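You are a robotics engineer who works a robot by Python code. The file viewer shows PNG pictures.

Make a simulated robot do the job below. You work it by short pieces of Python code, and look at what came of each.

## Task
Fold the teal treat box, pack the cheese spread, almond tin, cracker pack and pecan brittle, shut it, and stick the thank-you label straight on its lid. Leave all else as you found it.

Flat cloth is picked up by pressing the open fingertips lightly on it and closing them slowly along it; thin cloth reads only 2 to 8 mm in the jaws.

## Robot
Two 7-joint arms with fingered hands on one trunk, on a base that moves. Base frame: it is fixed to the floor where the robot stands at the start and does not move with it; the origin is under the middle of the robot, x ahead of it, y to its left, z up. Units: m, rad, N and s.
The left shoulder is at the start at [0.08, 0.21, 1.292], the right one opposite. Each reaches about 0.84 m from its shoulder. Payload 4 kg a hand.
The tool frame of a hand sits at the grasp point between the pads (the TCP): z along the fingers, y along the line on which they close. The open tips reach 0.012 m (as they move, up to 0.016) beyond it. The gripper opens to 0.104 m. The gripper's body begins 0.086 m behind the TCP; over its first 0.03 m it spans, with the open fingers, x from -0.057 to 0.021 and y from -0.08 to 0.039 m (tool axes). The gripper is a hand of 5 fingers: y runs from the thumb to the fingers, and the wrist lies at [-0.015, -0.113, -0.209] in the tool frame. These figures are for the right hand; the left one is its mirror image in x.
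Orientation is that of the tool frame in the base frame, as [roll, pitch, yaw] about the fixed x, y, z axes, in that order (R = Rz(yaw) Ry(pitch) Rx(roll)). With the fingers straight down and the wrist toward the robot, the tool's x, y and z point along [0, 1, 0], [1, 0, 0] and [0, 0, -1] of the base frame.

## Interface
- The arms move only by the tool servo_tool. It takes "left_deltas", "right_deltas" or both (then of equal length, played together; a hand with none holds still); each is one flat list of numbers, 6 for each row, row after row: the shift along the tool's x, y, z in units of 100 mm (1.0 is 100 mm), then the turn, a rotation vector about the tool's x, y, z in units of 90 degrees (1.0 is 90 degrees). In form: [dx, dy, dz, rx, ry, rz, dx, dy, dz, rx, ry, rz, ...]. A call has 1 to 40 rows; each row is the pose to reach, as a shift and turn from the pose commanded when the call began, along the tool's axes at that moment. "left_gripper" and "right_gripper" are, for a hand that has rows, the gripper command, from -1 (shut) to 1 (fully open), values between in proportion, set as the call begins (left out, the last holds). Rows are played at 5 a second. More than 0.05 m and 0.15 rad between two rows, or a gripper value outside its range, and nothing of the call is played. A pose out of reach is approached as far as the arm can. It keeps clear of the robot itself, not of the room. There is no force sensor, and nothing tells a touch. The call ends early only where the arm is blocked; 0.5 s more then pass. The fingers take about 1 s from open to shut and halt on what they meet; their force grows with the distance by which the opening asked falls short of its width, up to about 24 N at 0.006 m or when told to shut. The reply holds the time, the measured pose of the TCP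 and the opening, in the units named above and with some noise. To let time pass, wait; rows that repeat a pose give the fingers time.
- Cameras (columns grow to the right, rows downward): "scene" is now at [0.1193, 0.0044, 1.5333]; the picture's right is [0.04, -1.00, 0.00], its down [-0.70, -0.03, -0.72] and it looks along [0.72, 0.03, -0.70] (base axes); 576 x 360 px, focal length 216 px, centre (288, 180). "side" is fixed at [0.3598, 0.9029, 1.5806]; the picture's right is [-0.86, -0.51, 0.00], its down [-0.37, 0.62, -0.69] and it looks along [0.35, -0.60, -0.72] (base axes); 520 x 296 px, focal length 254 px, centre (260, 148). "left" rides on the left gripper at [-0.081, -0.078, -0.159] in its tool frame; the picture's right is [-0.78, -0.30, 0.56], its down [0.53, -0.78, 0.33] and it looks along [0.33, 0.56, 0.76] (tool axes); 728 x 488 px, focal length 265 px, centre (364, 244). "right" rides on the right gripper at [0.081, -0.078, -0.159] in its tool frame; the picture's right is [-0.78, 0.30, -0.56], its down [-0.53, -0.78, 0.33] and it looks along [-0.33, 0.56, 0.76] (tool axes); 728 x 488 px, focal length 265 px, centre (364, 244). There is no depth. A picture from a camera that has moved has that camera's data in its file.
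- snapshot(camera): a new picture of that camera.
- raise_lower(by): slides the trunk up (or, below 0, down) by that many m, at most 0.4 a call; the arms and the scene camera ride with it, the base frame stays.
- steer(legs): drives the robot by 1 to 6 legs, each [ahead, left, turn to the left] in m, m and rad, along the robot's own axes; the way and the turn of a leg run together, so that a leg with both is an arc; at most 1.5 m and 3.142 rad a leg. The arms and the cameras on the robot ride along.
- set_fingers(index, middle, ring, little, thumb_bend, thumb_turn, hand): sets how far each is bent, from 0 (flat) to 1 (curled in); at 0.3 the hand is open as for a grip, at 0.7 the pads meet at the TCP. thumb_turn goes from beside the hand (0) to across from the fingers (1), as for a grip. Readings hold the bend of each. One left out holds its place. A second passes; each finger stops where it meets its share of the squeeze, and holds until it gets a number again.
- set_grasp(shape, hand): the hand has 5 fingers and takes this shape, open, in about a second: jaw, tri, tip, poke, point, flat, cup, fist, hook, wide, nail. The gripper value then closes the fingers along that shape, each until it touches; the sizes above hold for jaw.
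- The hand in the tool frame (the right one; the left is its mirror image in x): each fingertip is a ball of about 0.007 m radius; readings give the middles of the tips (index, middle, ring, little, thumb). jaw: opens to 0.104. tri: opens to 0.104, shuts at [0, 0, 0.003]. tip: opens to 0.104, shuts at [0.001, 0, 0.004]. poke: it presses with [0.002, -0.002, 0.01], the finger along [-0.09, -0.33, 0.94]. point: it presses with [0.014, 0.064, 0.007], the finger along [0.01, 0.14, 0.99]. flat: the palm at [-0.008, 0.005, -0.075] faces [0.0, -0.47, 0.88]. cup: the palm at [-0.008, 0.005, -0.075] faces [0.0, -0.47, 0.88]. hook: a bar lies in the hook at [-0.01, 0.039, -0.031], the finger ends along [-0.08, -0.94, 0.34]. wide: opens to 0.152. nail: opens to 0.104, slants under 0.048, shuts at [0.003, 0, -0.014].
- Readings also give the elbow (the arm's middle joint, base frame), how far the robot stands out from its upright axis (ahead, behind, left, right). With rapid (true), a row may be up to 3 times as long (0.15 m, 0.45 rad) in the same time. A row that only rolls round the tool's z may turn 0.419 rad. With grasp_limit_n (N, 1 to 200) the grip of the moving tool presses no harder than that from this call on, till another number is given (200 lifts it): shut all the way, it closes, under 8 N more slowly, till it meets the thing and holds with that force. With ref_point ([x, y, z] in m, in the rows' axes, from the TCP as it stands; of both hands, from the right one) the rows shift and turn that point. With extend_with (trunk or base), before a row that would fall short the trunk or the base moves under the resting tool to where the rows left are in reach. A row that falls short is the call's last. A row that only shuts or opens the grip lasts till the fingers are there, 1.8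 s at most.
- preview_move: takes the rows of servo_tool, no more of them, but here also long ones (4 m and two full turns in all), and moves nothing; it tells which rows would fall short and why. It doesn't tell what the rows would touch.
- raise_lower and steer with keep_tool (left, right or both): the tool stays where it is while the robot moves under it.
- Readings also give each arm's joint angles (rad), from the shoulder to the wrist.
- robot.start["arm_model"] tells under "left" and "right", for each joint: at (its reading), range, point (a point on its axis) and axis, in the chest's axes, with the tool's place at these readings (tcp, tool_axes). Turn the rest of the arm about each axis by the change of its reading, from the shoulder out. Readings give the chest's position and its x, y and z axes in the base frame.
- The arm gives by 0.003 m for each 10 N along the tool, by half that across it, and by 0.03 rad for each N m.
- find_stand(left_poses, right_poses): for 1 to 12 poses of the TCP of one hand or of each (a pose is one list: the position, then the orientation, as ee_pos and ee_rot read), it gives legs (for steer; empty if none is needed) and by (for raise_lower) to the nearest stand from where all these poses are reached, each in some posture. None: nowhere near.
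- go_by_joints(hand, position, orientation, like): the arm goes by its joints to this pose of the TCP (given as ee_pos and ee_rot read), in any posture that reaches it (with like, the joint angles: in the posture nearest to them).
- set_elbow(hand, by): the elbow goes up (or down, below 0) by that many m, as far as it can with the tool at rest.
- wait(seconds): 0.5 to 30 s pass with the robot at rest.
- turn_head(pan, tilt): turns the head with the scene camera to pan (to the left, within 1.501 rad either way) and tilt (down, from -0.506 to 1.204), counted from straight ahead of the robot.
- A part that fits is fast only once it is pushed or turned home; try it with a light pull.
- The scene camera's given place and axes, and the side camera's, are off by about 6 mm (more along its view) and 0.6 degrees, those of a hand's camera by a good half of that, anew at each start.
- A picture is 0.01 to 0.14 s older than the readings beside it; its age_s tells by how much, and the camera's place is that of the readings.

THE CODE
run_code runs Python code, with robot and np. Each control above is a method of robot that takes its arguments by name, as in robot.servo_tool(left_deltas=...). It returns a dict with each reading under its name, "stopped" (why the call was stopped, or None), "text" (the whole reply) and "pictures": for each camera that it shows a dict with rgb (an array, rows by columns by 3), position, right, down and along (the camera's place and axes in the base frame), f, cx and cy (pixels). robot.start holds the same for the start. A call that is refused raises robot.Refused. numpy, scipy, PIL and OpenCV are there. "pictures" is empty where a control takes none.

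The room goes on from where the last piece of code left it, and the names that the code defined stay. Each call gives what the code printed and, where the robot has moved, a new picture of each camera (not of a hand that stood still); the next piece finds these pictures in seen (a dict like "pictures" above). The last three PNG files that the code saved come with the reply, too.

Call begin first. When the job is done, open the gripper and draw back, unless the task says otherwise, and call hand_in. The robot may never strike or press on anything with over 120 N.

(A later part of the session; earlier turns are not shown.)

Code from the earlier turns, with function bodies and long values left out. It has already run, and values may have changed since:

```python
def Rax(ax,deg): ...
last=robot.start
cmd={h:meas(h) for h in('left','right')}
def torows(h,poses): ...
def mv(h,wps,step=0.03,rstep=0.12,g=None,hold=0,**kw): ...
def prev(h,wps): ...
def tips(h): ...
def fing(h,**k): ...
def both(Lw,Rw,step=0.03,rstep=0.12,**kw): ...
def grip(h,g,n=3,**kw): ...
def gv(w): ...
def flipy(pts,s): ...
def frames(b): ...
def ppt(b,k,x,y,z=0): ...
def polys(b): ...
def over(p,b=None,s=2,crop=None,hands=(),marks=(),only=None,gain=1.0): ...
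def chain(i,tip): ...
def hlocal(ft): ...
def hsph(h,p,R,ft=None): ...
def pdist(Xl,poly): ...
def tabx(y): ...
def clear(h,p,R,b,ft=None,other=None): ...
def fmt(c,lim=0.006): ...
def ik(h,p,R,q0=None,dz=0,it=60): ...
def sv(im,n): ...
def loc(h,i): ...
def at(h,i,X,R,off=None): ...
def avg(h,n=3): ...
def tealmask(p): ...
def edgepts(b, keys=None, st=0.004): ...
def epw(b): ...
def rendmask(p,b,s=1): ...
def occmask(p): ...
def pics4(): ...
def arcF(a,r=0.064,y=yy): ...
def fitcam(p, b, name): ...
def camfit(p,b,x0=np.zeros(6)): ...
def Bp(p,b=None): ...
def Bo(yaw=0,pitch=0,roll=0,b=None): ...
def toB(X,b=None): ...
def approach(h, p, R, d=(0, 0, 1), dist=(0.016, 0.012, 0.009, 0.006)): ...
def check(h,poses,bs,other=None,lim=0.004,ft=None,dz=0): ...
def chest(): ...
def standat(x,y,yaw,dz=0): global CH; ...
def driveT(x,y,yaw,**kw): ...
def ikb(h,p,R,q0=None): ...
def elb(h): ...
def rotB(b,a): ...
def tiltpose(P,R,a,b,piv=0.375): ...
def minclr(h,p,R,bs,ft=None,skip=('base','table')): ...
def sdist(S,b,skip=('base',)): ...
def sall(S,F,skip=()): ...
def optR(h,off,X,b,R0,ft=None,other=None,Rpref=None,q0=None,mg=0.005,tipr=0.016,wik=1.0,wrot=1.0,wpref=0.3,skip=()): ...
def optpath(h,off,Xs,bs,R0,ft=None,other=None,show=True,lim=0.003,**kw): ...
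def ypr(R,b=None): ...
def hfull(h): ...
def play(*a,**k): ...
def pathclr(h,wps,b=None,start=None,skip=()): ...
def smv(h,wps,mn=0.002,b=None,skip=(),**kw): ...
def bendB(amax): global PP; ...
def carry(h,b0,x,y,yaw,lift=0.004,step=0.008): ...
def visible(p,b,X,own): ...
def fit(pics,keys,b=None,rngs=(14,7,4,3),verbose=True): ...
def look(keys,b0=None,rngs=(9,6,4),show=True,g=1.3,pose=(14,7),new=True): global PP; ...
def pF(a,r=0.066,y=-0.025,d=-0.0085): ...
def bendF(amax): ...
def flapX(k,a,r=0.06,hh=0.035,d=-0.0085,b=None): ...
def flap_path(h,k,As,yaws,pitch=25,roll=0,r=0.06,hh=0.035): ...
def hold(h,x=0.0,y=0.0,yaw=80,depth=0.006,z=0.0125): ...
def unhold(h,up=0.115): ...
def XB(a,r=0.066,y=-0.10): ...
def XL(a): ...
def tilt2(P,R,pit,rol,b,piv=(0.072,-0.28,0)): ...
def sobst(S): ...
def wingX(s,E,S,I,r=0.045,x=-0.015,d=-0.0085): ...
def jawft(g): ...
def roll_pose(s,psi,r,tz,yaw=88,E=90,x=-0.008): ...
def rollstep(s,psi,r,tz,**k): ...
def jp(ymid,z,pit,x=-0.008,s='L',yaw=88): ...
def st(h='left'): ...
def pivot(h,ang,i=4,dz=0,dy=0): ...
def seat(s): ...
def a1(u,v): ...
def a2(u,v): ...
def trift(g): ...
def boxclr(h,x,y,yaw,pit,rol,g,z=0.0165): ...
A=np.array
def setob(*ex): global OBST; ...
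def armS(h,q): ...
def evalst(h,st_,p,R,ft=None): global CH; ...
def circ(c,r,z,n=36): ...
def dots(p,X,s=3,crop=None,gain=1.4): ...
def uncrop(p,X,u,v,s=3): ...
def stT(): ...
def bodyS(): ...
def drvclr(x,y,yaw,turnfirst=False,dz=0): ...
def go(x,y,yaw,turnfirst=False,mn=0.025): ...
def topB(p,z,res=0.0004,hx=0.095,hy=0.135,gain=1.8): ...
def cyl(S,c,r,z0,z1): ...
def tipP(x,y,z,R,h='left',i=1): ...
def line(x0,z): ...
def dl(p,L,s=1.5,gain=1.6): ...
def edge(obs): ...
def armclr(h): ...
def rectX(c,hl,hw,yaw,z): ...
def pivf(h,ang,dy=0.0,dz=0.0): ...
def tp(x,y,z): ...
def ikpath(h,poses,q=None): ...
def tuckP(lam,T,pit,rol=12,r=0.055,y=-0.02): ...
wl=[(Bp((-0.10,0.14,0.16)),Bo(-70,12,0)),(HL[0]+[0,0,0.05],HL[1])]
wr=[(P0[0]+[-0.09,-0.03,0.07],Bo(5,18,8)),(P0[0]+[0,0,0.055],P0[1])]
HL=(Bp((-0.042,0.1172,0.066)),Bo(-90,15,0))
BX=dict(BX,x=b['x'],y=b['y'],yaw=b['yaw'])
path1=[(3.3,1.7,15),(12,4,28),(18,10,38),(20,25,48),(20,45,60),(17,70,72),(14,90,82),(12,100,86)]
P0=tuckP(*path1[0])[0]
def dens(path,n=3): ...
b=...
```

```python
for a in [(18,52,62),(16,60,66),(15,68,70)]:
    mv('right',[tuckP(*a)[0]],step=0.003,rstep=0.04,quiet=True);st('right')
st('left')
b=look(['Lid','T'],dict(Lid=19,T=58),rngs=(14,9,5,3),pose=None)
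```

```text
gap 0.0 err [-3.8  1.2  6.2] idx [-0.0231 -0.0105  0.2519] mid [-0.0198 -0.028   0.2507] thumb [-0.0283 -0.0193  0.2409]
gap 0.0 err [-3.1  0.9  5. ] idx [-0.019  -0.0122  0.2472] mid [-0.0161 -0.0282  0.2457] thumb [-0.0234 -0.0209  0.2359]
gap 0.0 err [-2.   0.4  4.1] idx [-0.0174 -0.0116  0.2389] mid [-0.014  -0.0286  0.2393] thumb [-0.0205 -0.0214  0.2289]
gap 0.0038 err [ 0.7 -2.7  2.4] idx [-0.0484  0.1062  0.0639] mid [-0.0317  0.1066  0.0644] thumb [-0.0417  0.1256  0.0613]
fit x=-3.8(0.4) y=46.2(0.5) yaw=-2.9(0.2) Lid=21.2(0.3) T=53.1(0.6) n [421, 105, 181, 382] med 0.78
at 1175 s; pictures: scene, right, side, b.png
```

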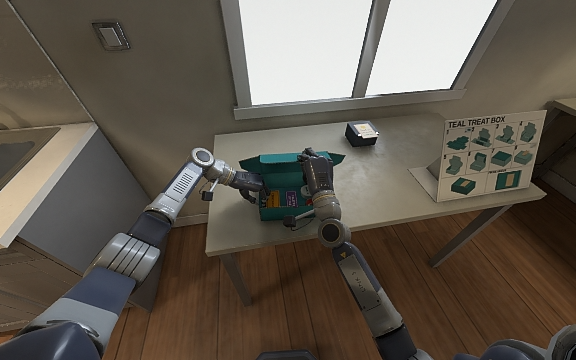

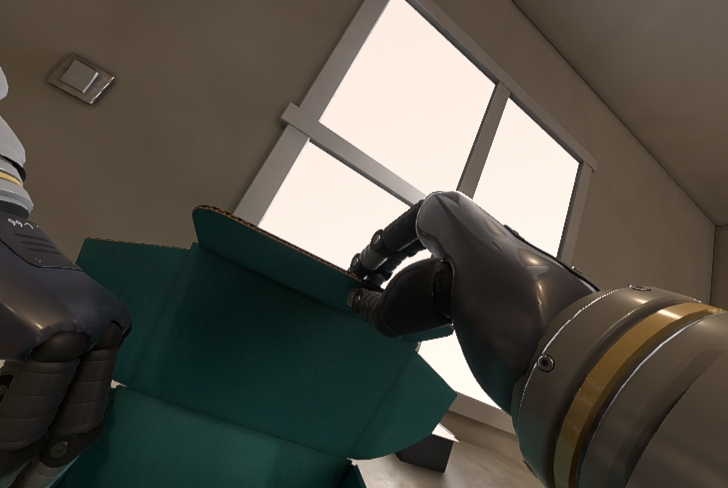

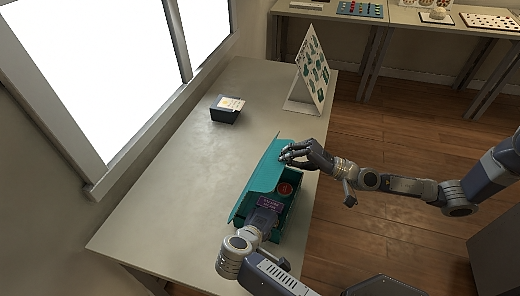

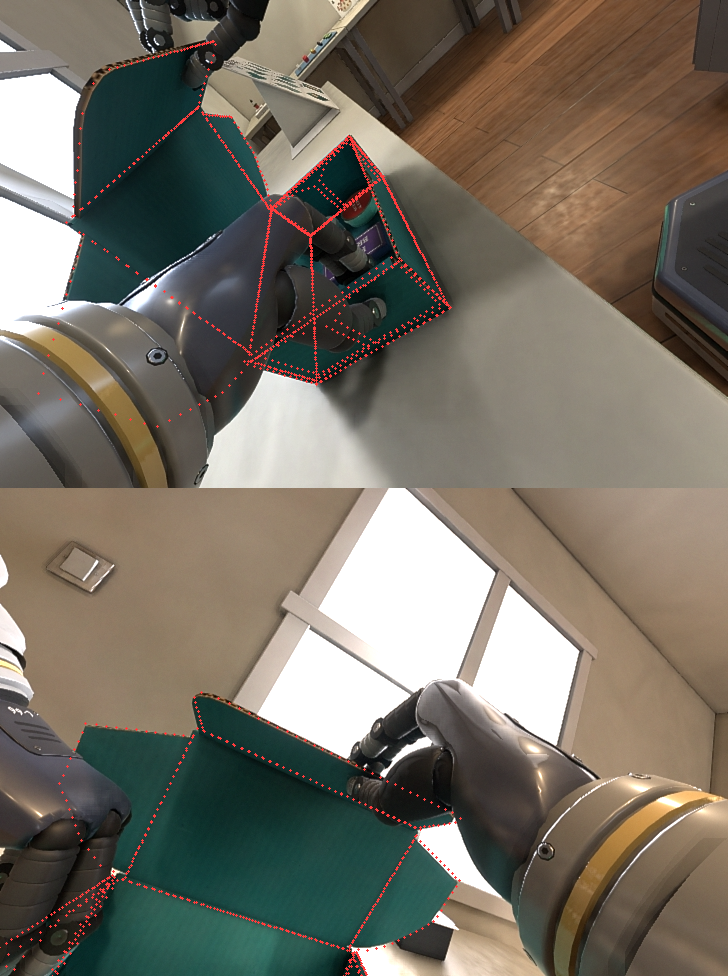

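```python
def refit(keys,b0,rngs=(10,7,4,3),show=False):
    global BX
    b=look(keys,b0,rngs=rngs,pose=None,show=show);BX=dict(b);return b
BX=dict(b)
def pinchloc(h,k):
    T=tips(h);c=(T[0]+T[1])/4+T[4]/2;F=frames(BX)[k];return ((c-F[:3,3])@F[:3,:3]).round(4)
print(pinchloc('right','T'))
ry=pinchloc('right','T')
for a in [(15,68,70),(13,78,74),(12,88,79)]:
    mv('right',[tuckP(*a,r=min(ry[0],0.056),y=ry[1])[0]],step=0.003,rstep=0.04,quiet=True,hold=1);st('right')
    refit(['Lid','T'],dict(Lid=a[0]+3,T=a[1]-8),show=True);print(pinchloc('right','T'))
```

```text
[ 0.0513 -0.02   -0.0011]
gap 0.0 err [-2.7  1.4  3.1] idx [-0.0145 -0.0105  0.2373] mid [-0.0111 -0.0276  0.2378] thumb [-0.0183 -0.02    0.2261]
fit x=-4.2(0.3) y=46.4(0.4) yaw=-3.2(0.1) Lid=15.2(0.3) T=66.6(0.6) n [403, 96, 203, 353] med 0.46
[ 0.0542 -0.0198 -0.0002]
gap 0.0 err [-2.5  1.2  3.2] idx [-0.0102 -0.0105  0.2306] mid [-0.0065 -0.0277  0.2322] thumb [-0.0129 -0.0202  0.2201]
fit x=-3.5(0.3) y=46.3(0.4) yaw=-3.0(0.2) Lid=13.7(0.4) T=75.1(0.5) n [387, 93, 239, 347] med 0.42
[ 0.0537 -0.0196  0.0002]
gap 0.0 err [-2.6  2.4  3.1] idx [-0.0073 -0.0094  0.223 ] mid [-0.0039 -0.0265  0.225 ] thumb [-0.0076 -0.0186  0.2116]
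fit x=-3.5(0.3) y=46.3(0.4) yaw=-3.1(0.2) Lid=11.9(0.4) T=86.8(0.4) n [400, 85, 254, 350] med 0.43
[ 0.0539 -0.0182 -0.0002]
at 1178 s; pictures: scene, right, side, b.png
```

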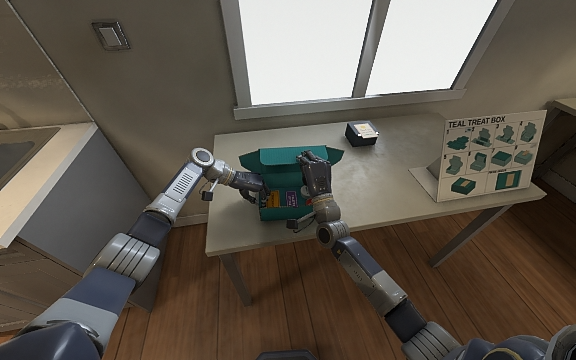

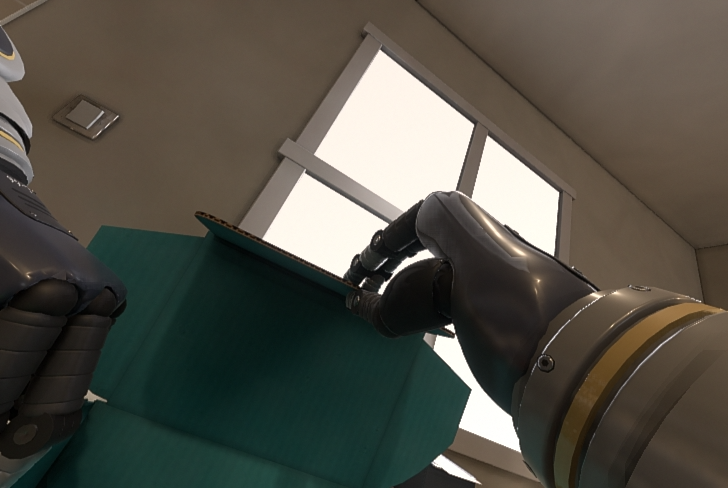

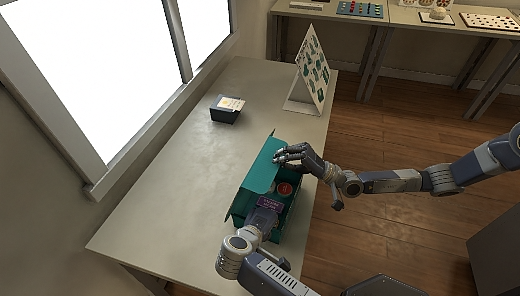

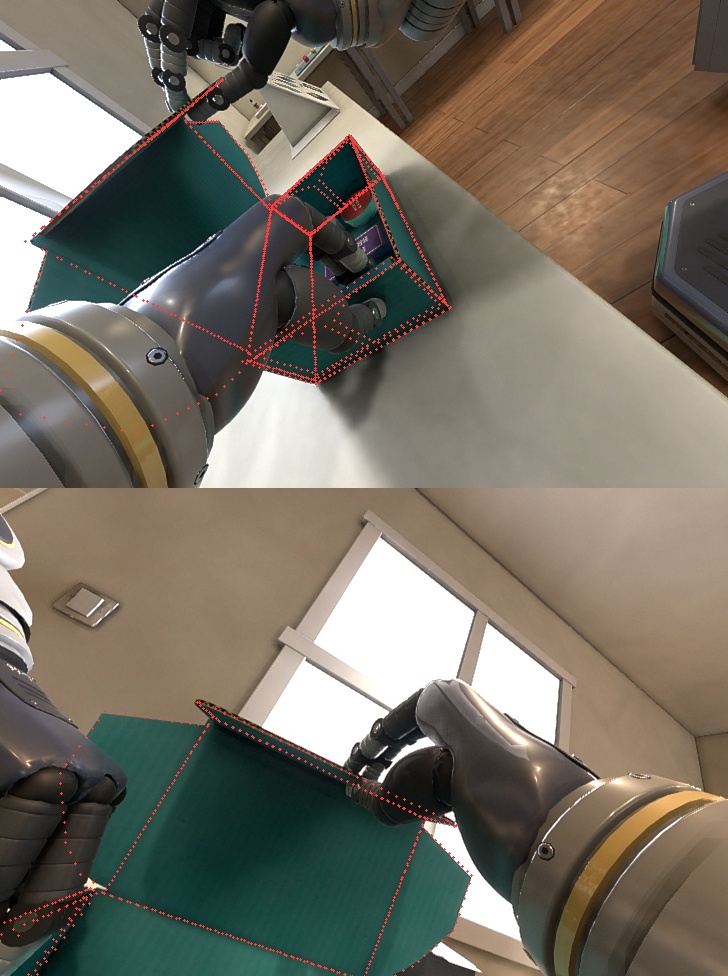

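```python
rr,yy=0.053,-0.019
mv('right',[tuckP(11,101,86,r=rr,y=yy)[0]],step=0.003,rstep=0.04,quiet=True,hold=1);st('right')
refit(['Lid','T'],dict(Lid=11,T=99))
mv('right',[tuckP(9,85,82,r=rr,y=yy)[0],tuckP(7,70,75,r=rr,y=yy)[0]],step=0.004,rstep=0.05,quiet=True,hold=1);st('right')
grip('right',gv(0.04),n=5)
p,R=cmd['right'];mv('right',[(p-0.06*R[:,2],R)],step=0.012,quiet=True,hold=1)
refit(['Lid','T','B','DL','DR'],dict(Lid=5,T=68),show=True);
```

```text
gap 0.0 err [-1.2  1.3  4.2] idx [-0.0022 -0.0094  0.2135] mid [ 0.0008 -0.0266  0.2159] thumb [-0.0012 -0.0186  0.2022]
fit x=-3.5(0.3) y=46.2(0.4) yaw=-3.1(0.2) Lid=11.1(0.3) T=98.4(0.4) n [481, 71, 270, 332] med 0.41
gap 0.0 err [-1.3  0.2 -0.1] idx [ 0.0067 -0.0108  0.2416] mid [ 0.0091 -0.0286  0.2434] thumb [ 0.005  -0.0197  0.2314]
fit x=-8.2(0.3) y=46.0(0.4) yaw=-4.3(0.1) Lid=13.2(2.4) T=60.2(1.4) B=85.4(1.6) DL=1.1(1.7) DR=1.2(1.5) n [440, 89, 236, 429] med 0.41
at 1185 s; pictures: scene, right, side, b.png
```

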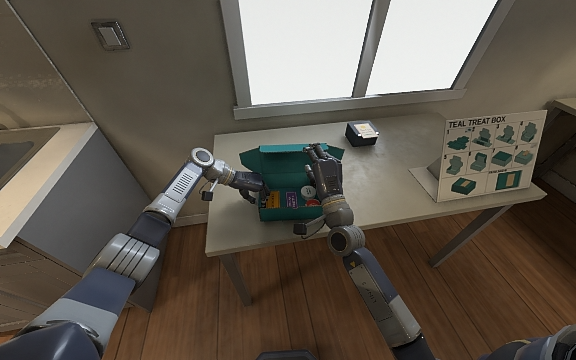

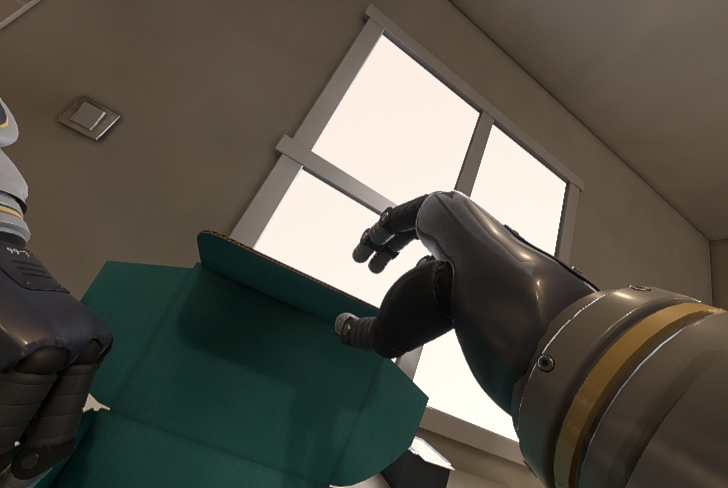

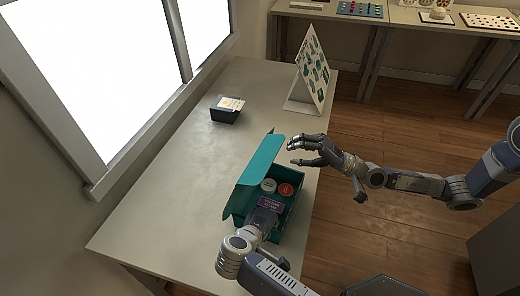

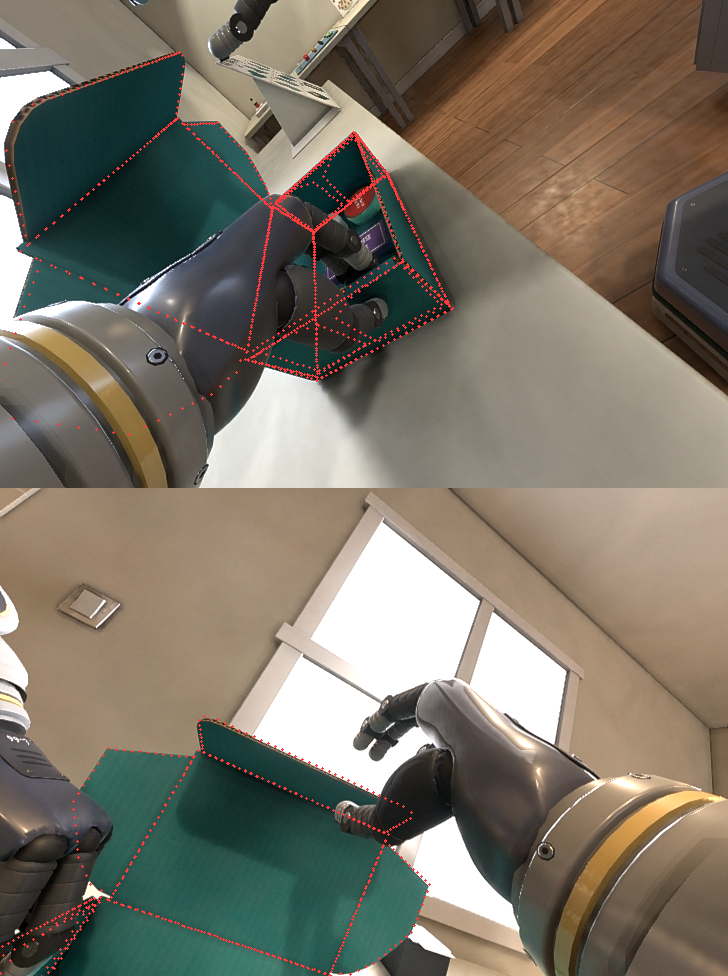

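```python
mv('left',[(cmd['left'][0]+[0,0,0.002],cmd['left'][1])],step=0.002,quiet=True)
grip('left',gv(0.04),n=4)
p,R=cmd['left'];mv('left',[(p+[0,0,0.04],R)],step=0.01,quiet=True)
smv('left',[(Bp((-0.09,0.19,0.16)),Bo(-60,20,0))],step=0.02,quiet=True)
smv('right',[(Bp((-0.08,-0.10,0.25)),Bo(20,55,5)),(Bp((-0.08,-0.19,0.20)),Bo(50,30,0))],step=0.025,quiet=True,hold=1)
print(elb('left'),elb('right'))
refit(['Lid','T','B','DL','DR','F','EL','ER'],{},rngs=(6,4,3),show=True)
def dustP(s,th,phi,tilt=20,d=0.052,sl=0.092,lam=None,b=None):
    b=dict(b or BX);sg=1 if s=='L' else -1
    if lam is not None: b['Lid']=lam
    b['D'+s]=th;X=ppt(b,'D'+s,d,-sg*sl,0)
    Rz=Rax([0,0,1],BX['yaw'])@Rax([0,1,0],-(b['B']+b['Lid']-90));ph=np.radians(phi)
    z0=A([np.sin(ph),-sg*np.cos(ph),0]);y=A([np.cos(ph),sg*np.sin(ph),0]);z=z0*np.cos(np.radians(tilt))-A([0,0,1])*np.sin(np.radians(tilt))
    R=Rz@np.column_stack([np.cross(y,z),y,z])
    return (X-R@[0,0,0.0035],R),b
path2=[(2,18),(10,24),(25,33),(45,46),(65,57),(80,63),(92,66)]
for sx,dz in ((-0.63,-0.073),(-0.66,-0.12)):
    c=Bp((sx,0,0));standat(c[0],c[1],BX['yaw'],dz);print(sx,dz)
    for r in ikpath('right',[dustP('R',*a)[0] for a in path2]): print('     ',r)
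CH=None
for a in path2:
    PR,bb=dustP('R',*a);PL,_=dustP('L',*a);bb['DL']=a[0]
    print(a,toB(PR[0]).round(3),ypr(PR[1]),fmt(clear('right',*PR,bb,ft=trift(0.002),other=hsph('left',*PL,trift(0.002))),0.006))
```

```text
[-0.4041  0.494   0.1804] [-0.5284 -0.3014  0.2535]
fit x=-8.9(0.3) y=46.3(0.6) yaw=-4.6(0.2) Lid=13.5(3.0) T=62.6(1.5) B=84.7(2.1) DL=2.1(1.9) DR=2.1(2.1) F=89.0(0.5) EL=89.6(0.9) ER=88.6(1.0) n [505, 476, 604, 449] med 0.37
-0.63 -0.073
      (np.float64(0.0), np.float64(0.79), 0.51, [-0.42, -0.34, 0.3])
      (np.float64(0.0), np.float64(0.88), 0.48, [-0.44, -0.35, 0.28])
      (np.float64(0.0), np.float64(0.98), 0.45, [-0.48, -0.29, 0.19])
      (np.float64(0.0), np.float64(1.11), 0.42, [-0.52, -0.17, 0.13])
      (np.float64(0.0), np.float64(0.91), 0.41, [-0.53, -0.11, 0.12])
      (np.float64(0.0), np.float64(0.67), 0.42, [-0.53, -0.07, 0.13])
      (np.float64(0.0), np.float64(0.59), 0.42, [-0.53, -0.04, 0.13])
-0.66 -0.12
      (np.float64(0.0), np.float64(0.73), 0.51, [-0.42, -0.34, 0.3])
      (np.float64(0.0), np.float64(0.84), 0.49, [-0.44, -0.35, 0.28])
      (np.float64(0.0), np.float64(1.09), 0.46, [-0.48, -0.29, 0.16])
      (np.float64(0.0), np.float64(1.13), 0.43, [-0.51, -0.17, 0.09])
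      (np.float64(0.0), np.float64(1.08), 0.42, [-0.52, -0.1, 0.09])
      (np.float64(0.0), np.float64(0.93), 0.42, [-0.52, -0.06, 0.09])
      (np.float64(0.0), np.float64(0.89), 0.42, [-0.52, -0.01, 0.1])
(2, 18) [ 0.068 -0.165  0.171] [-18, 8, 73] DR/middle3:-1 DR/thumb3:0 DR/index3:0 DR/index2:4
(10, 24) [ 0.06  -0.164  0.17 ] [-24, 7, 73] DR/middle3:-1 DR/index3:0 DR/thumb3:0 DR/index2:4
(25, 33) [ 0.047 -0.159  0.168] [-33, 7, 74] DR/middle3:-1 DR/index3:0 DR/thumb3:0 DR/index2:6
(45, 46) [ 0.032 -0.149  0.166] [-46, 6, 76] DR/middle3:-0 DR/index3:-0 DR/thumb3:0
(65, 57) [ 0.021 -0.133  0.164] [-57, 4, 77] DR/index3:-1 DR/thumb3:-0 DR/middle3:-0
(80, 63) [ 0.017 -0.12   0.164] [-63, 4, 77] DR/index3:-2 DR/thumb3:-1 DR/middle3:0
(92, 66) [ 0.016 -0.109  0.163] [-66, 3, 77] DR/index3:-2 DR/thumb3:-1 DR/middle3:0
at 1193 s; pictures: scene, right, left, side, b.png
```

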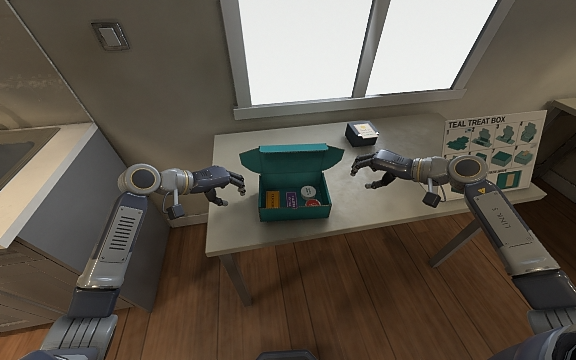

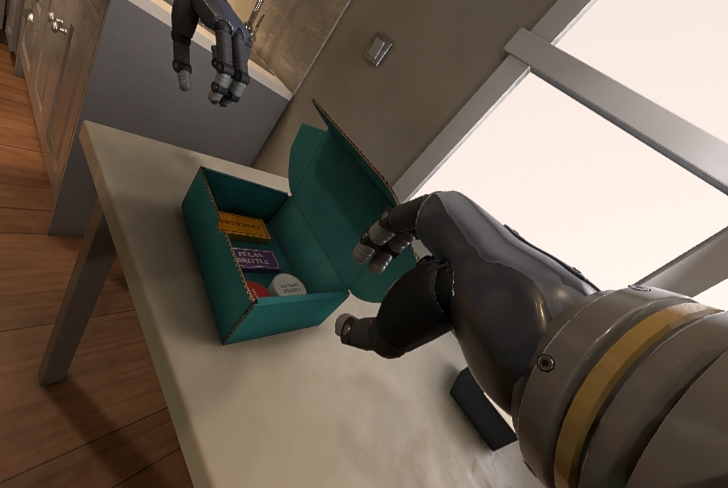

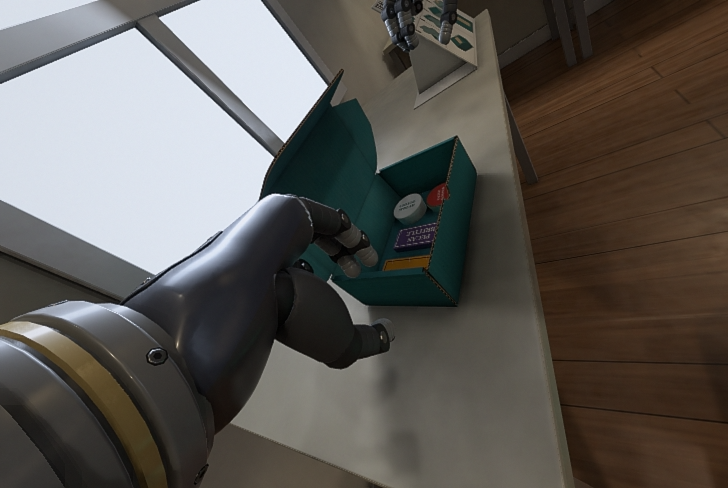

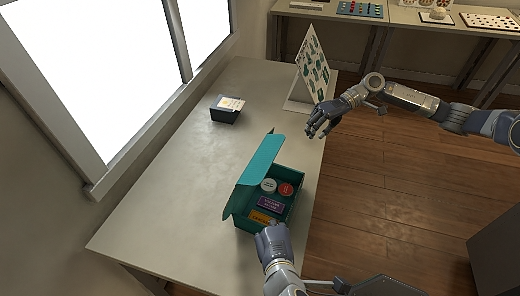

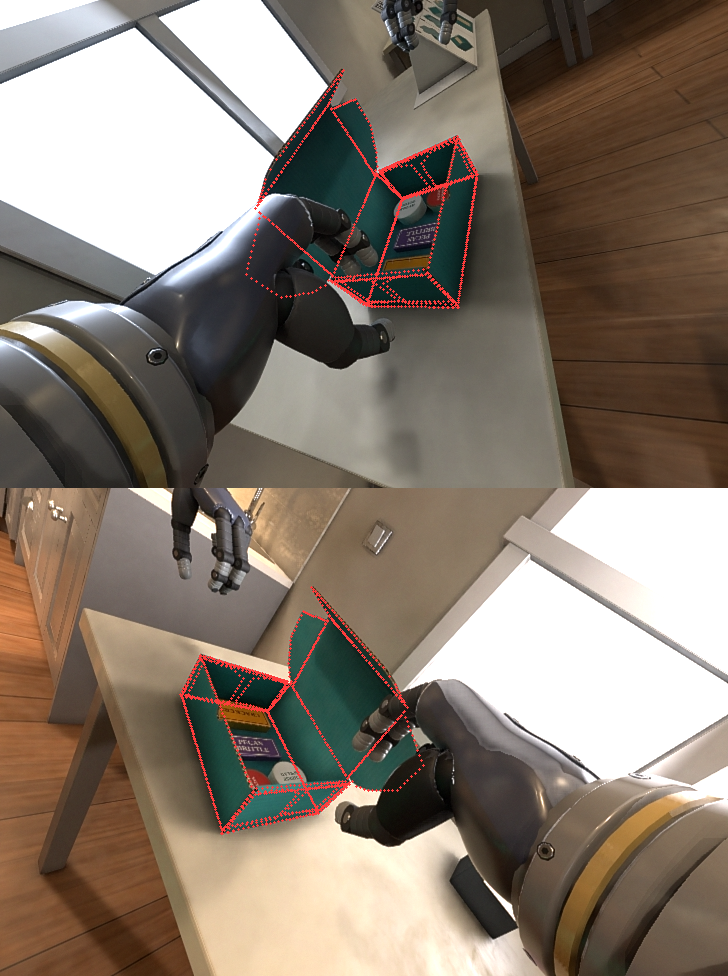

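```python
c=Bp((-0.675,0.0,0));go(c[0],c[1],BX['yaw'])
PR0=dustP('R',2,18)[0];PL0=dustP('L',2,18)[0]
def backz(P,d): return (P[0]-d*P[1][:,2],P[1])
wr=[(Bp((-0.05,-0.25,0.19)),PR0[1]),backz(PR0,0.06)];wl=[(Bp((-0.05,0.25,0.19)),PL0[1]),backz(PL0,0.06)]
print(pathclr('right',wr+[PR0]),pathclr('left',wl+[PL0]))
prev('right',wr+[dustP('R',*a)[0] for a in path2]);prev('left',wl+[dustP('L',*a)[0] for a in path2])
```

```text
drive clearance (0.062, (array([-0.66,  0.12, -5.41]), array([-0.12,  0.21,  0.16,  0.04])))
None [-0.1012  0.4057  0.112 ]
(np.float64(0.014394229433498093), (41, 45, 'index3', 'box'), np.float64(0.28753217677372656)) (np.float64(0.014578062937938677), (43, 47, 'index3', 'box'), np.float64(0.31773933504191004))
every row is in reach
right fingertips at the last pose, as now bent (base frame): [[0.617, 0.358, 0.972], [0.614, 0.355, 0.956], [0.544, 0.353, 0.951], [0.536, 0.35, 0.942], [0.587, 0.403, 0.962]]
every row is in reach
left fingertips at the last pose, as now bent (base frame): [[0.587, 0.618, 0.973], [0.584, 0.62, 0.956], [0.515, 0.606, 0.951], [0.507, 0.608, 0.941], [0.568, 0.567, 0.961]]
at 1195 s; pictures: scene, right, left, side
```

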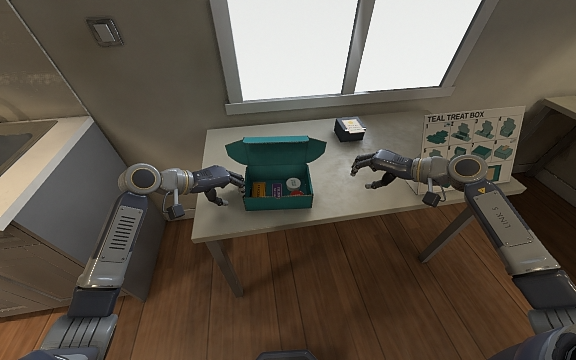

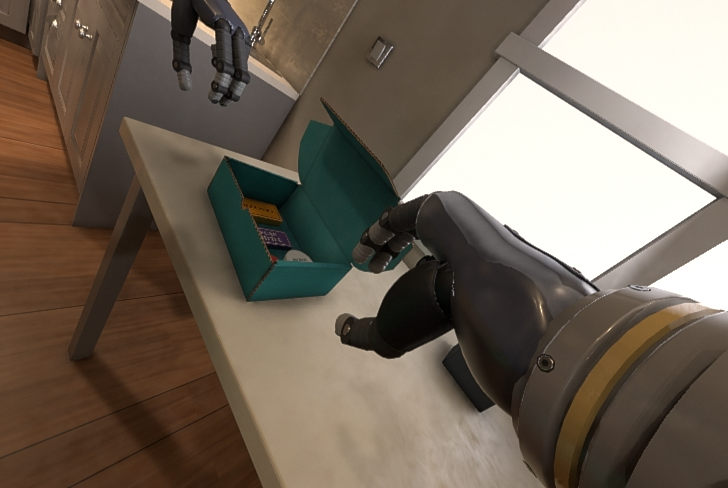

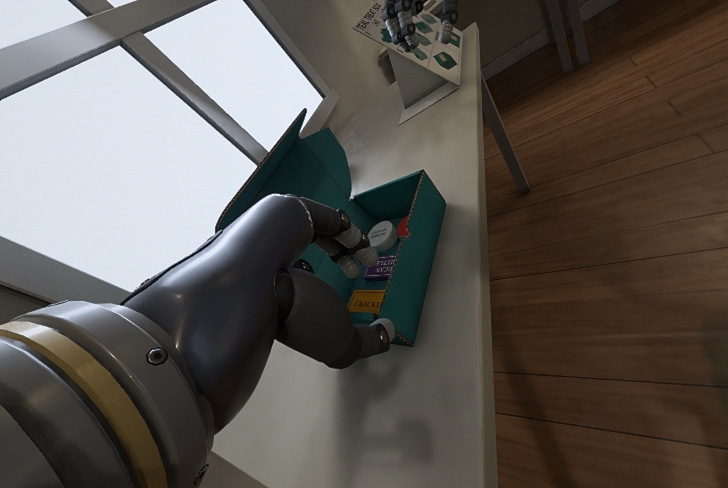

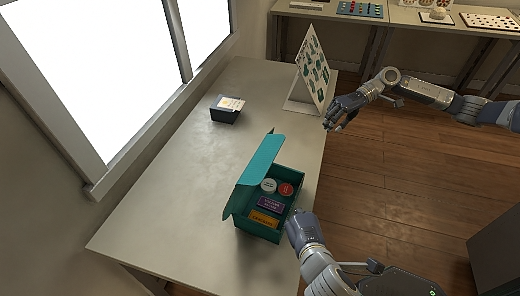

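```python
smv('right',wr,step=0.025,quiet=True);smv('left',wl,step=0.025,quiet=True,hold=1)
print(elb('left'),elb('right'))
refit(['Lid','T','B','DL','DR'],{},rngs=(6,4,3),show=True);
```

```text
[-0.4083  0.4032  0.2045] [-0.4737 -0.3179  0.2592]
fit x=-8.2(1.1) y=47.2(0.4) yaw=-4.6(0.3) Lid=16.4(1.6) T=61.3(0.9) B=82.8(1.4) DL=3.9(1.4) DR=3.6(2.3) n [295, 300, 623, 515] med 0.37
at 1203 s; pictures: scene, right, left, side, b.png
```

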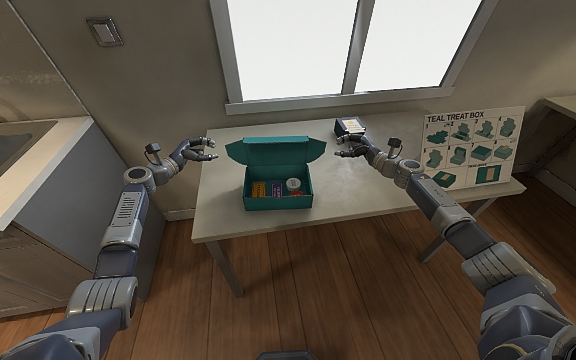

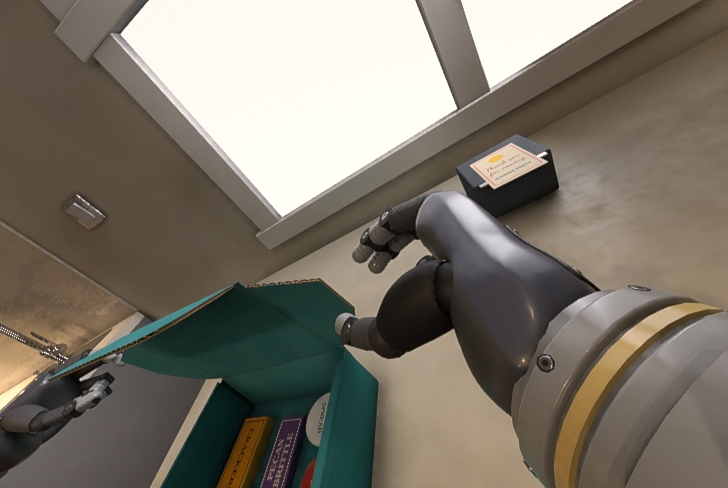

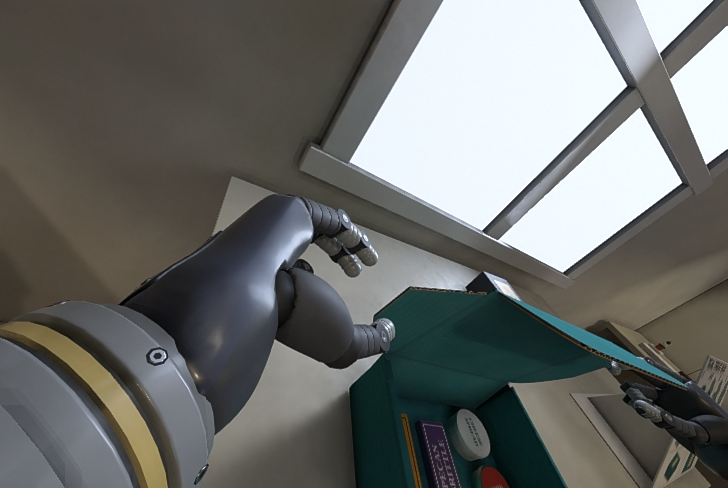

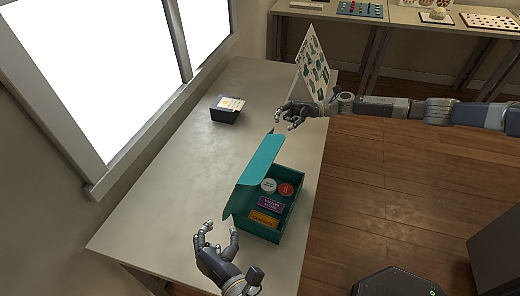

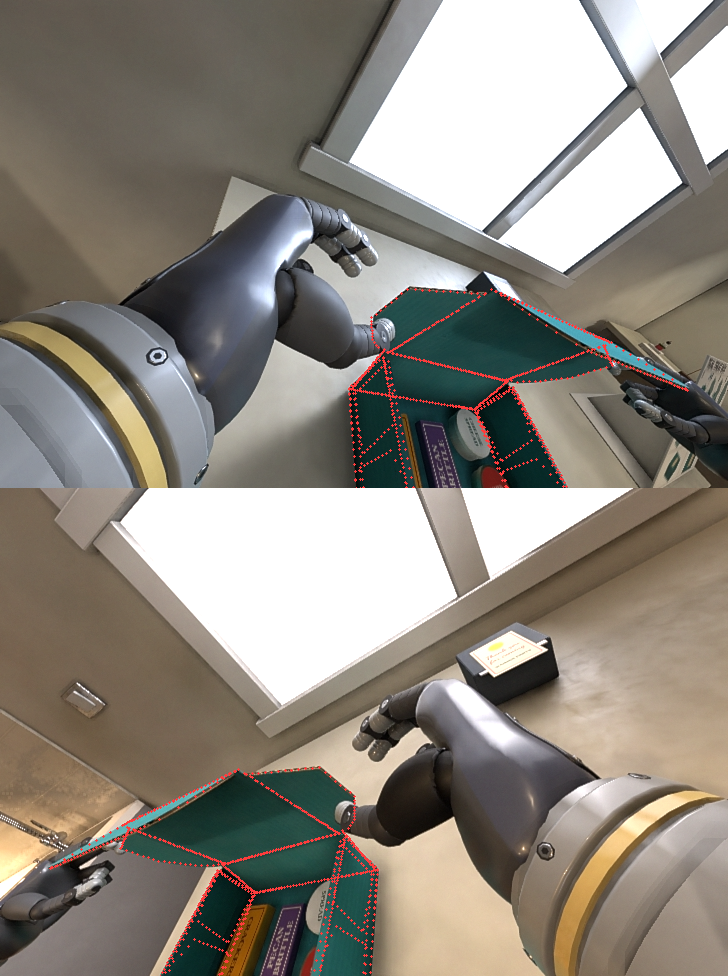

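```python
BX=dict(BX,B=84.0,Lid=15.0,DL=2.7,DR=2.7,x=-0.0085,y=0.0468)
PR0=dustP('R',2.7,18)[0];PL0=dustP('L',2.7,18)[0]
approach('right',*PR0,d=-PR0[1][:,2],dist=(0.045,0.035,0.025));approach('left',*PL0,d=-PL0[1][:,2],dist=(0.045,0.035,0.025))
print(pathclr('right',[PR0]),pathclr('left',[PL0]))
both([PL0],[PR0],step=0.006,quiet=True)
play([PL0]*5,[PR0]*5,lg=-1,rg=-1,quiet=True,grasp_limit_n=200);st('left');st('right')
def dustboth(rows,**k):
    L=[dustP('L',a[0],a[1],lam=a[2])[0] for a in rows];R_=[dustP('R',a[0],a[1],lam=a[2])[0] for a in rows]
    play(L+[L[-1]],R_+[R_[-1]],quiet=True);st('left');st('right')
path2=[(2.7,18,15),(10,24,16),(25,33,14),(45,46,12),(65,57,10.5),(80,63,10),(92,66,10)]
dustboth(dens(path2[:4],5))
refit(['Lid','DL','DR'],dict(DL=40,DR=40,Lid=13),show=True);
```

```text
right bias mm [-2.3 -0.   1.1] sd [0.7 0.4 0.5]
left bias mm [ 1.4 -0.8  0.2] sd [0.6 0.4 0.5]
(np.float64(0.012923375474419286), (0, 4, 'index3', 'box'), np.float64(0.3132884754338162)) (np.float64(0.015481622845164585), (1, 4, 'middle3', 'box'), np.float64(0.3146019567428408))
gap 0.0001 err [-0.1  0.7 -0.2] idx [0.0712 0.1597 0.1773] mid [0.0718 0.1659 0.1619] thumb [0.0597 0.1614 0.1686]
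gap 0.0001 err [1.1 1.8 1.2] idx [ 0.0748 -0.1616  0.1729] mid [ 0.0761 -0.1649  0.1621] thumb [ 0.0643 -0.1593  0.1682]
gap 0.0001 err [-2.2  3.7 -0.7] idx [0.0391 0.1508 0.1735] mid [0.0377 0.154  0.1581] thumb [0.028  0.1445 0.1648]
gap 0.0001 err [ 0.3 -2.4 -1.1] idx [ 0.0443 -0.1504  0.175 ] mid [ 0.0431 -0.1564  0.1563] thumb [ 0.0347 -0.145   0.1645]
fit x=-10.9(1.2) y=44.9(0.5) yaw=-3.8(0.4) Lid=14.0(0.2) DL=37.3(1.8) DR=39.4(2.1) n [109, 132, 550, 331] med 0.47
at 1216 s; pictures: scene, right, left, side, b.png
```

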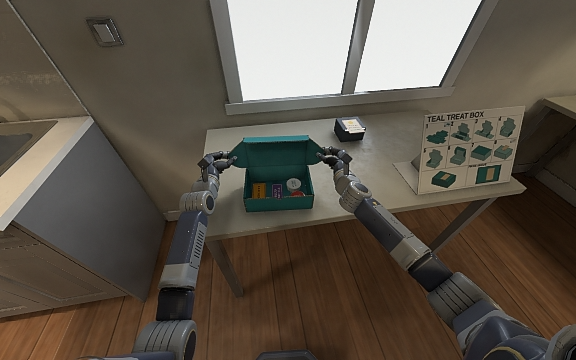

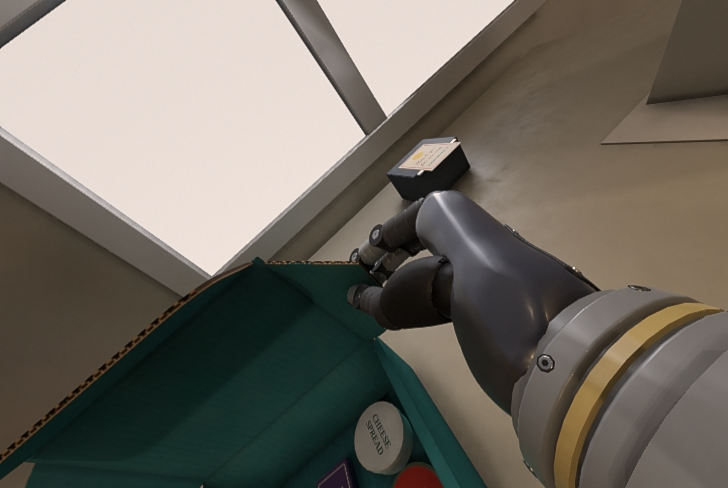

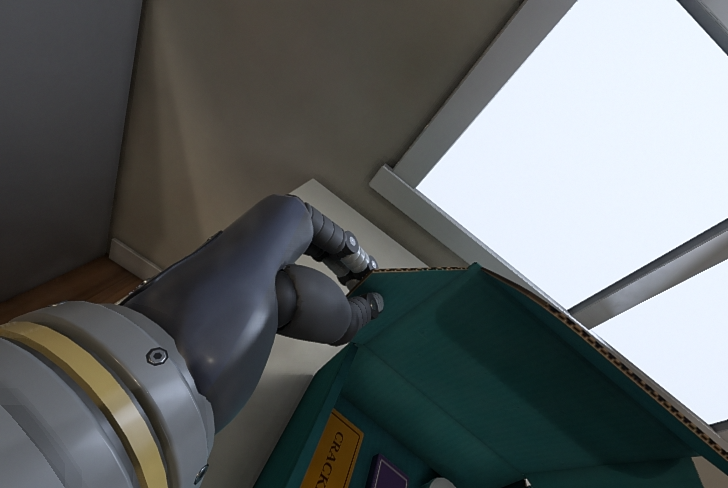

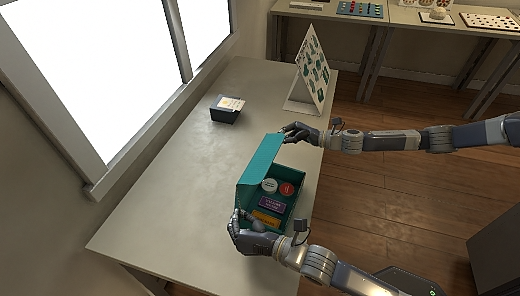

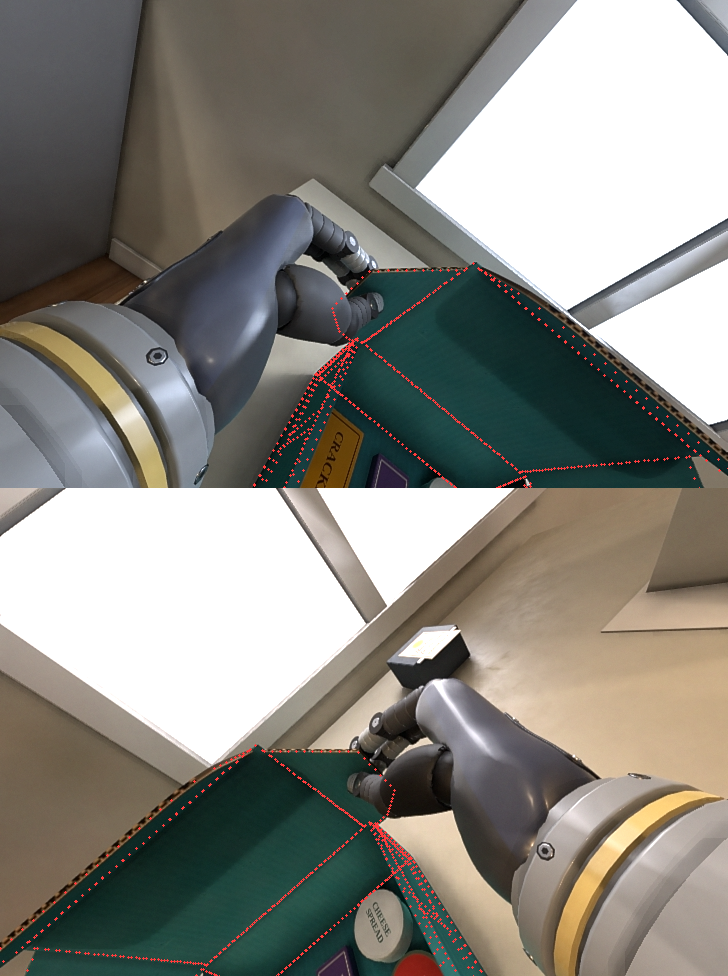

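```python
BX=dict(BX,x=-0.0085,y=0.0466,yaw=-4.6)
dustboth(dens(path2[3:6],5))
b=look(['Lid','DL','DR'],dict(DL=76,DR=76,Lid=11),rngs=(9,6,4),pose=None,show=False)
dustboth(dens([path2[5],(98,68,10)],5))
b=look(['Lid','DL','DR'],dict(DL=94,DR=94,Lid=11),rngs=(9,6,4),pose=None)
print(elb('left'),elb('right'))
```

```text
gap 0.0001 err [-3.9  3.3 -1.3] idx [0.0276 0.1239 0.1734] mid [0.023  0.126  0.1586] thumb [0.0187 0.1148 0.1655]
gap 0.0002 err [-0.5 -1.3  1.9] idx [ 0.0283 -0.1254  0.171 ] mid [ 0.024  -0.1271  0.1563] thumb [ 0.0231 -0.1148  0.1671]
fit x=-10.0(1.3) y=43.6(1.1) yaw=-3.2(0.7) Lid=10.8(0.2) DL=75.9(1.7) DR=82.5(1.5) n [63, 61, 234, 390] med 0.25
gap 0.0001 err [-0.7  7.4 -0.5] idx [0.0296 0.112  0.1732] mid [0.0244 0.115  0.1581] thumb [0.0216 0.1007 0.1658]
gap 0.0001 err [ 0.6 -6.6 -3.7] idx [ 0.0332 -0.1149  0.1711] mid [ 0.0276 -0.1162  0.1549] thumb [ 0.0256 -0.1025  0.1652]
fit x=-10.2(1.4) y=42.4(1.0) yaw=-3.0(0.6) Lid=9.0(0.2) DL=91.0(1.3) DR=96.2(1.4) n [64, 25, 196, 367] med 0.19
[-0.5016  0.2117  0.1472] [-0.4637 -0.1903  0.1766]
at 1220 s; pictures: scene, right, left, side, b.png
```

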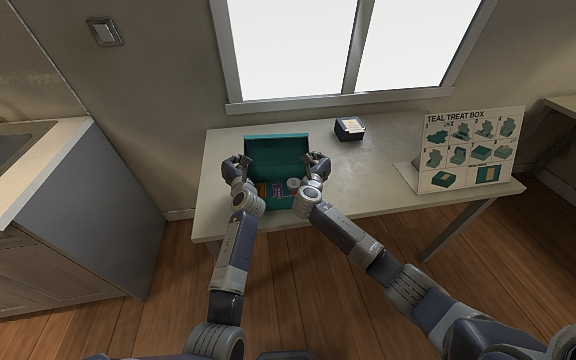

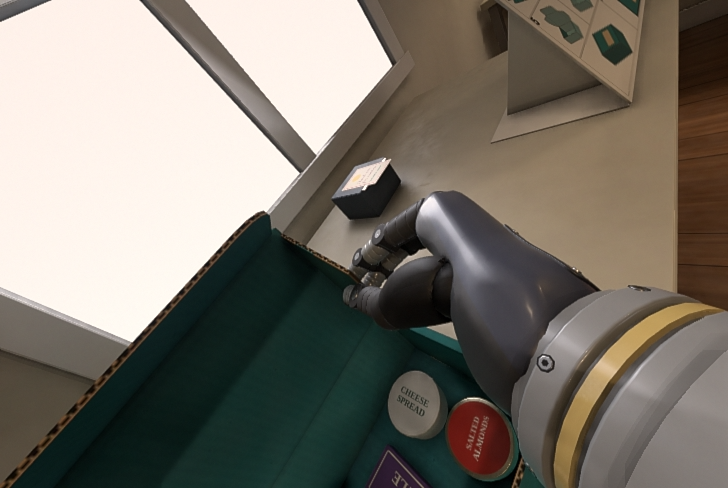

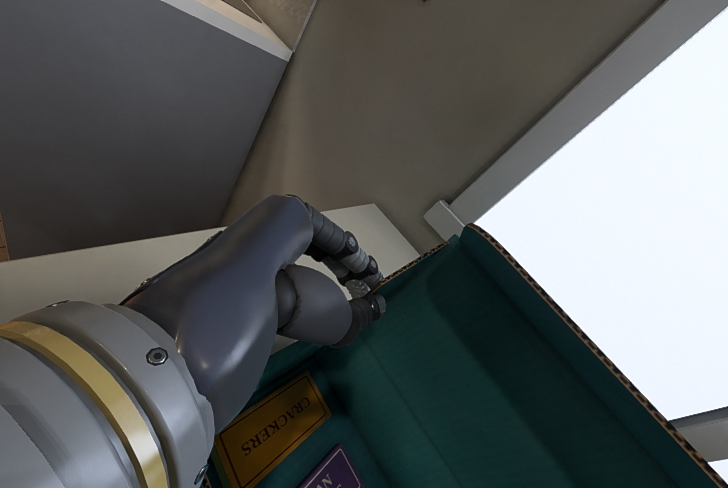

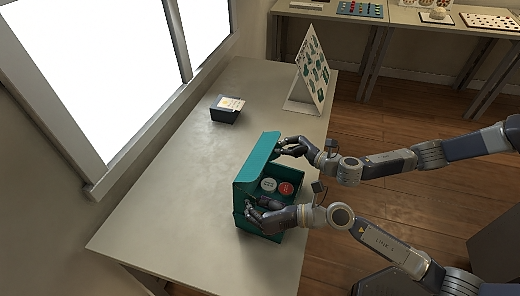

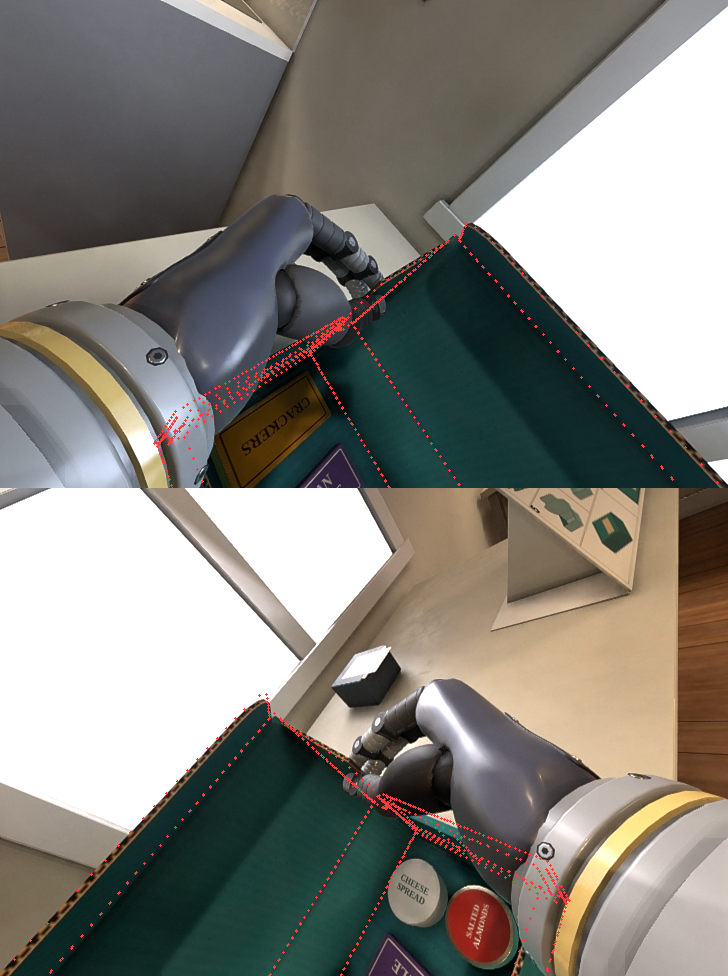

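```python
BX=dict(BX,x=-0.009,y=0.0448,yaw=-4.0)
a=(114,75,10)
PR,bb=dustP('R',a[0],a[1],lam=a[2]);PL,_=dustP('L',a[0],a[1],lam=a[2])
print(fmt(clear('right',*PR,None,other=hsph('left',*PL)),0.05))
S1_,_=hsph('right',*PR);S2_,_=hsph('left',*PL);print('hands',(np.linalg.norm(S1_[:,None,:3]-S2_[None,:,:3],axis=2)-S1_[:,None,3]-S2_[None,:,3]).min())
print(toB(PR[0]+PR[1]@[-0.015,-0.113,-0.209]),toB(PL[0]+PL[1]@[0.015,-0.113,-0.209]))
r=robot.preview_move(left_deltas=torows('left',[PL]),right_deltas=torows('right',[PR]));print(r['text'][:300])
```

```text
other wrist/wrist:-32
hands -0.03157981042345144
[-0.1998 -0.0322  0.2099] [-0.1998  0.0322  0.2099]
left hand would fall short: row 1 (row 1: the arm would meet the other arm; short by 0.004 m and 0.035 rad; another posture of the arm reaches the last pose; with extend_with the robot looks for a place from which the rows are in reach)
left fingertips at the last pose, as now bent (base frame): [[0
at 1220 s; pictures: scene, side
```

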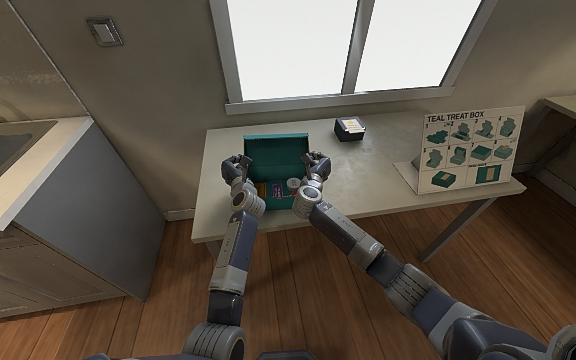

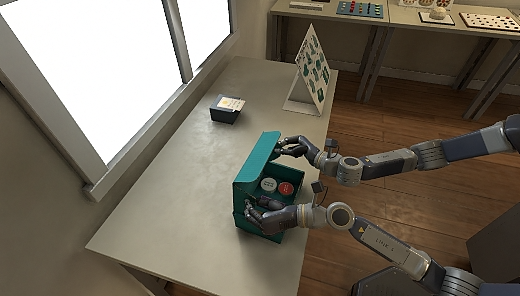

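```python
print(last['left_bend'],last['right_bend'])
fing('left',thumb_bend=0.45);fing('right',thumb_bend=0.45)
st('left');st('right')
def dustF(s,th,phi,lam,d=0.050,sl=0.091,tilt=20):
    h='left' if s=='L' else 'right';sg=1 if s=='L' else -1
    (p,R),b=dustP(s,th,phi,tilt=tilt,lam=lam);X=ppt(b,'D'+s,d,-sg*sl,-0.0075)
    return (X-R@((loc(h,0)+loc(h,1))/2),R),b
for h,s in(('left','L'),('right','R')):
    T=tips(h);bb=dict(BX,Lid=9.5,DL=92,DR=95);F=frames(bb)['D'+s];print(h,((T[[0,1,4]]-F[:3,3])@F[:3,:3]).round(4).tolist())
for a in [(98,64,10),(106,58,10),(114,54,10)]:
    PR,bb=dustF('R',*a);PL,_=dustF('L',*a);print(a,toB(PR[0]).round(4),toB(cmd['right'][0]).round(4),fmt(clear('right',*PR,bb,other=hsph('left',*PL)),0.004))
```

```text
[0.7, 0.71, 1.0, 1.0, 0.68, 1.0] [0.7, 0.7, 1.0, 1.0, 0.7, 1.0]
gap 0.0323 err [-1.1  1.3 -0.8] idx [0.032  0.1103 0.1743] mid [0.0266 0.1102 0.1591] thumb [0.0101 0.0691 0.1619]
gap 0.0324 err [ 0.5 -1.   0.3] idx [ 0.032  -0.1077  0.1745] mid [ 0.0251 -0.1097  0.1563] thumb [ 0.0128 -0.0669  0.1633]
left [[0.0466, -0.0985, -0.0024], [0.0529, -0.0837, -0.0025], [0.0706, -0.0874, 0.0379]]
right [[0.0467, 0.0987, -0.0023], [0.0544, 0.0809, -0.0049], [0.0699, 0.0887, 0.0366]]
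(98, 64, 10) [ 0.0223 -0.1046  0.169 ] [ 0.023  -0.1019  0.168 ] DR/index3:-3 DR/middle3:1
(106, 58, 10) [ 0.0222 -0.0981  0.169 ] [ 0.023  -0.1019  0.168 ] DR/index3:-3 DR/middle3:2
(114, 54, 10) [ 0.0233 -0.0916  0.169 ] [ 0.023  -0.1019  0.168 ] DR/index3:-4 DR/middle3:2
at 1223 s; pictures: scene, right, left, side
```

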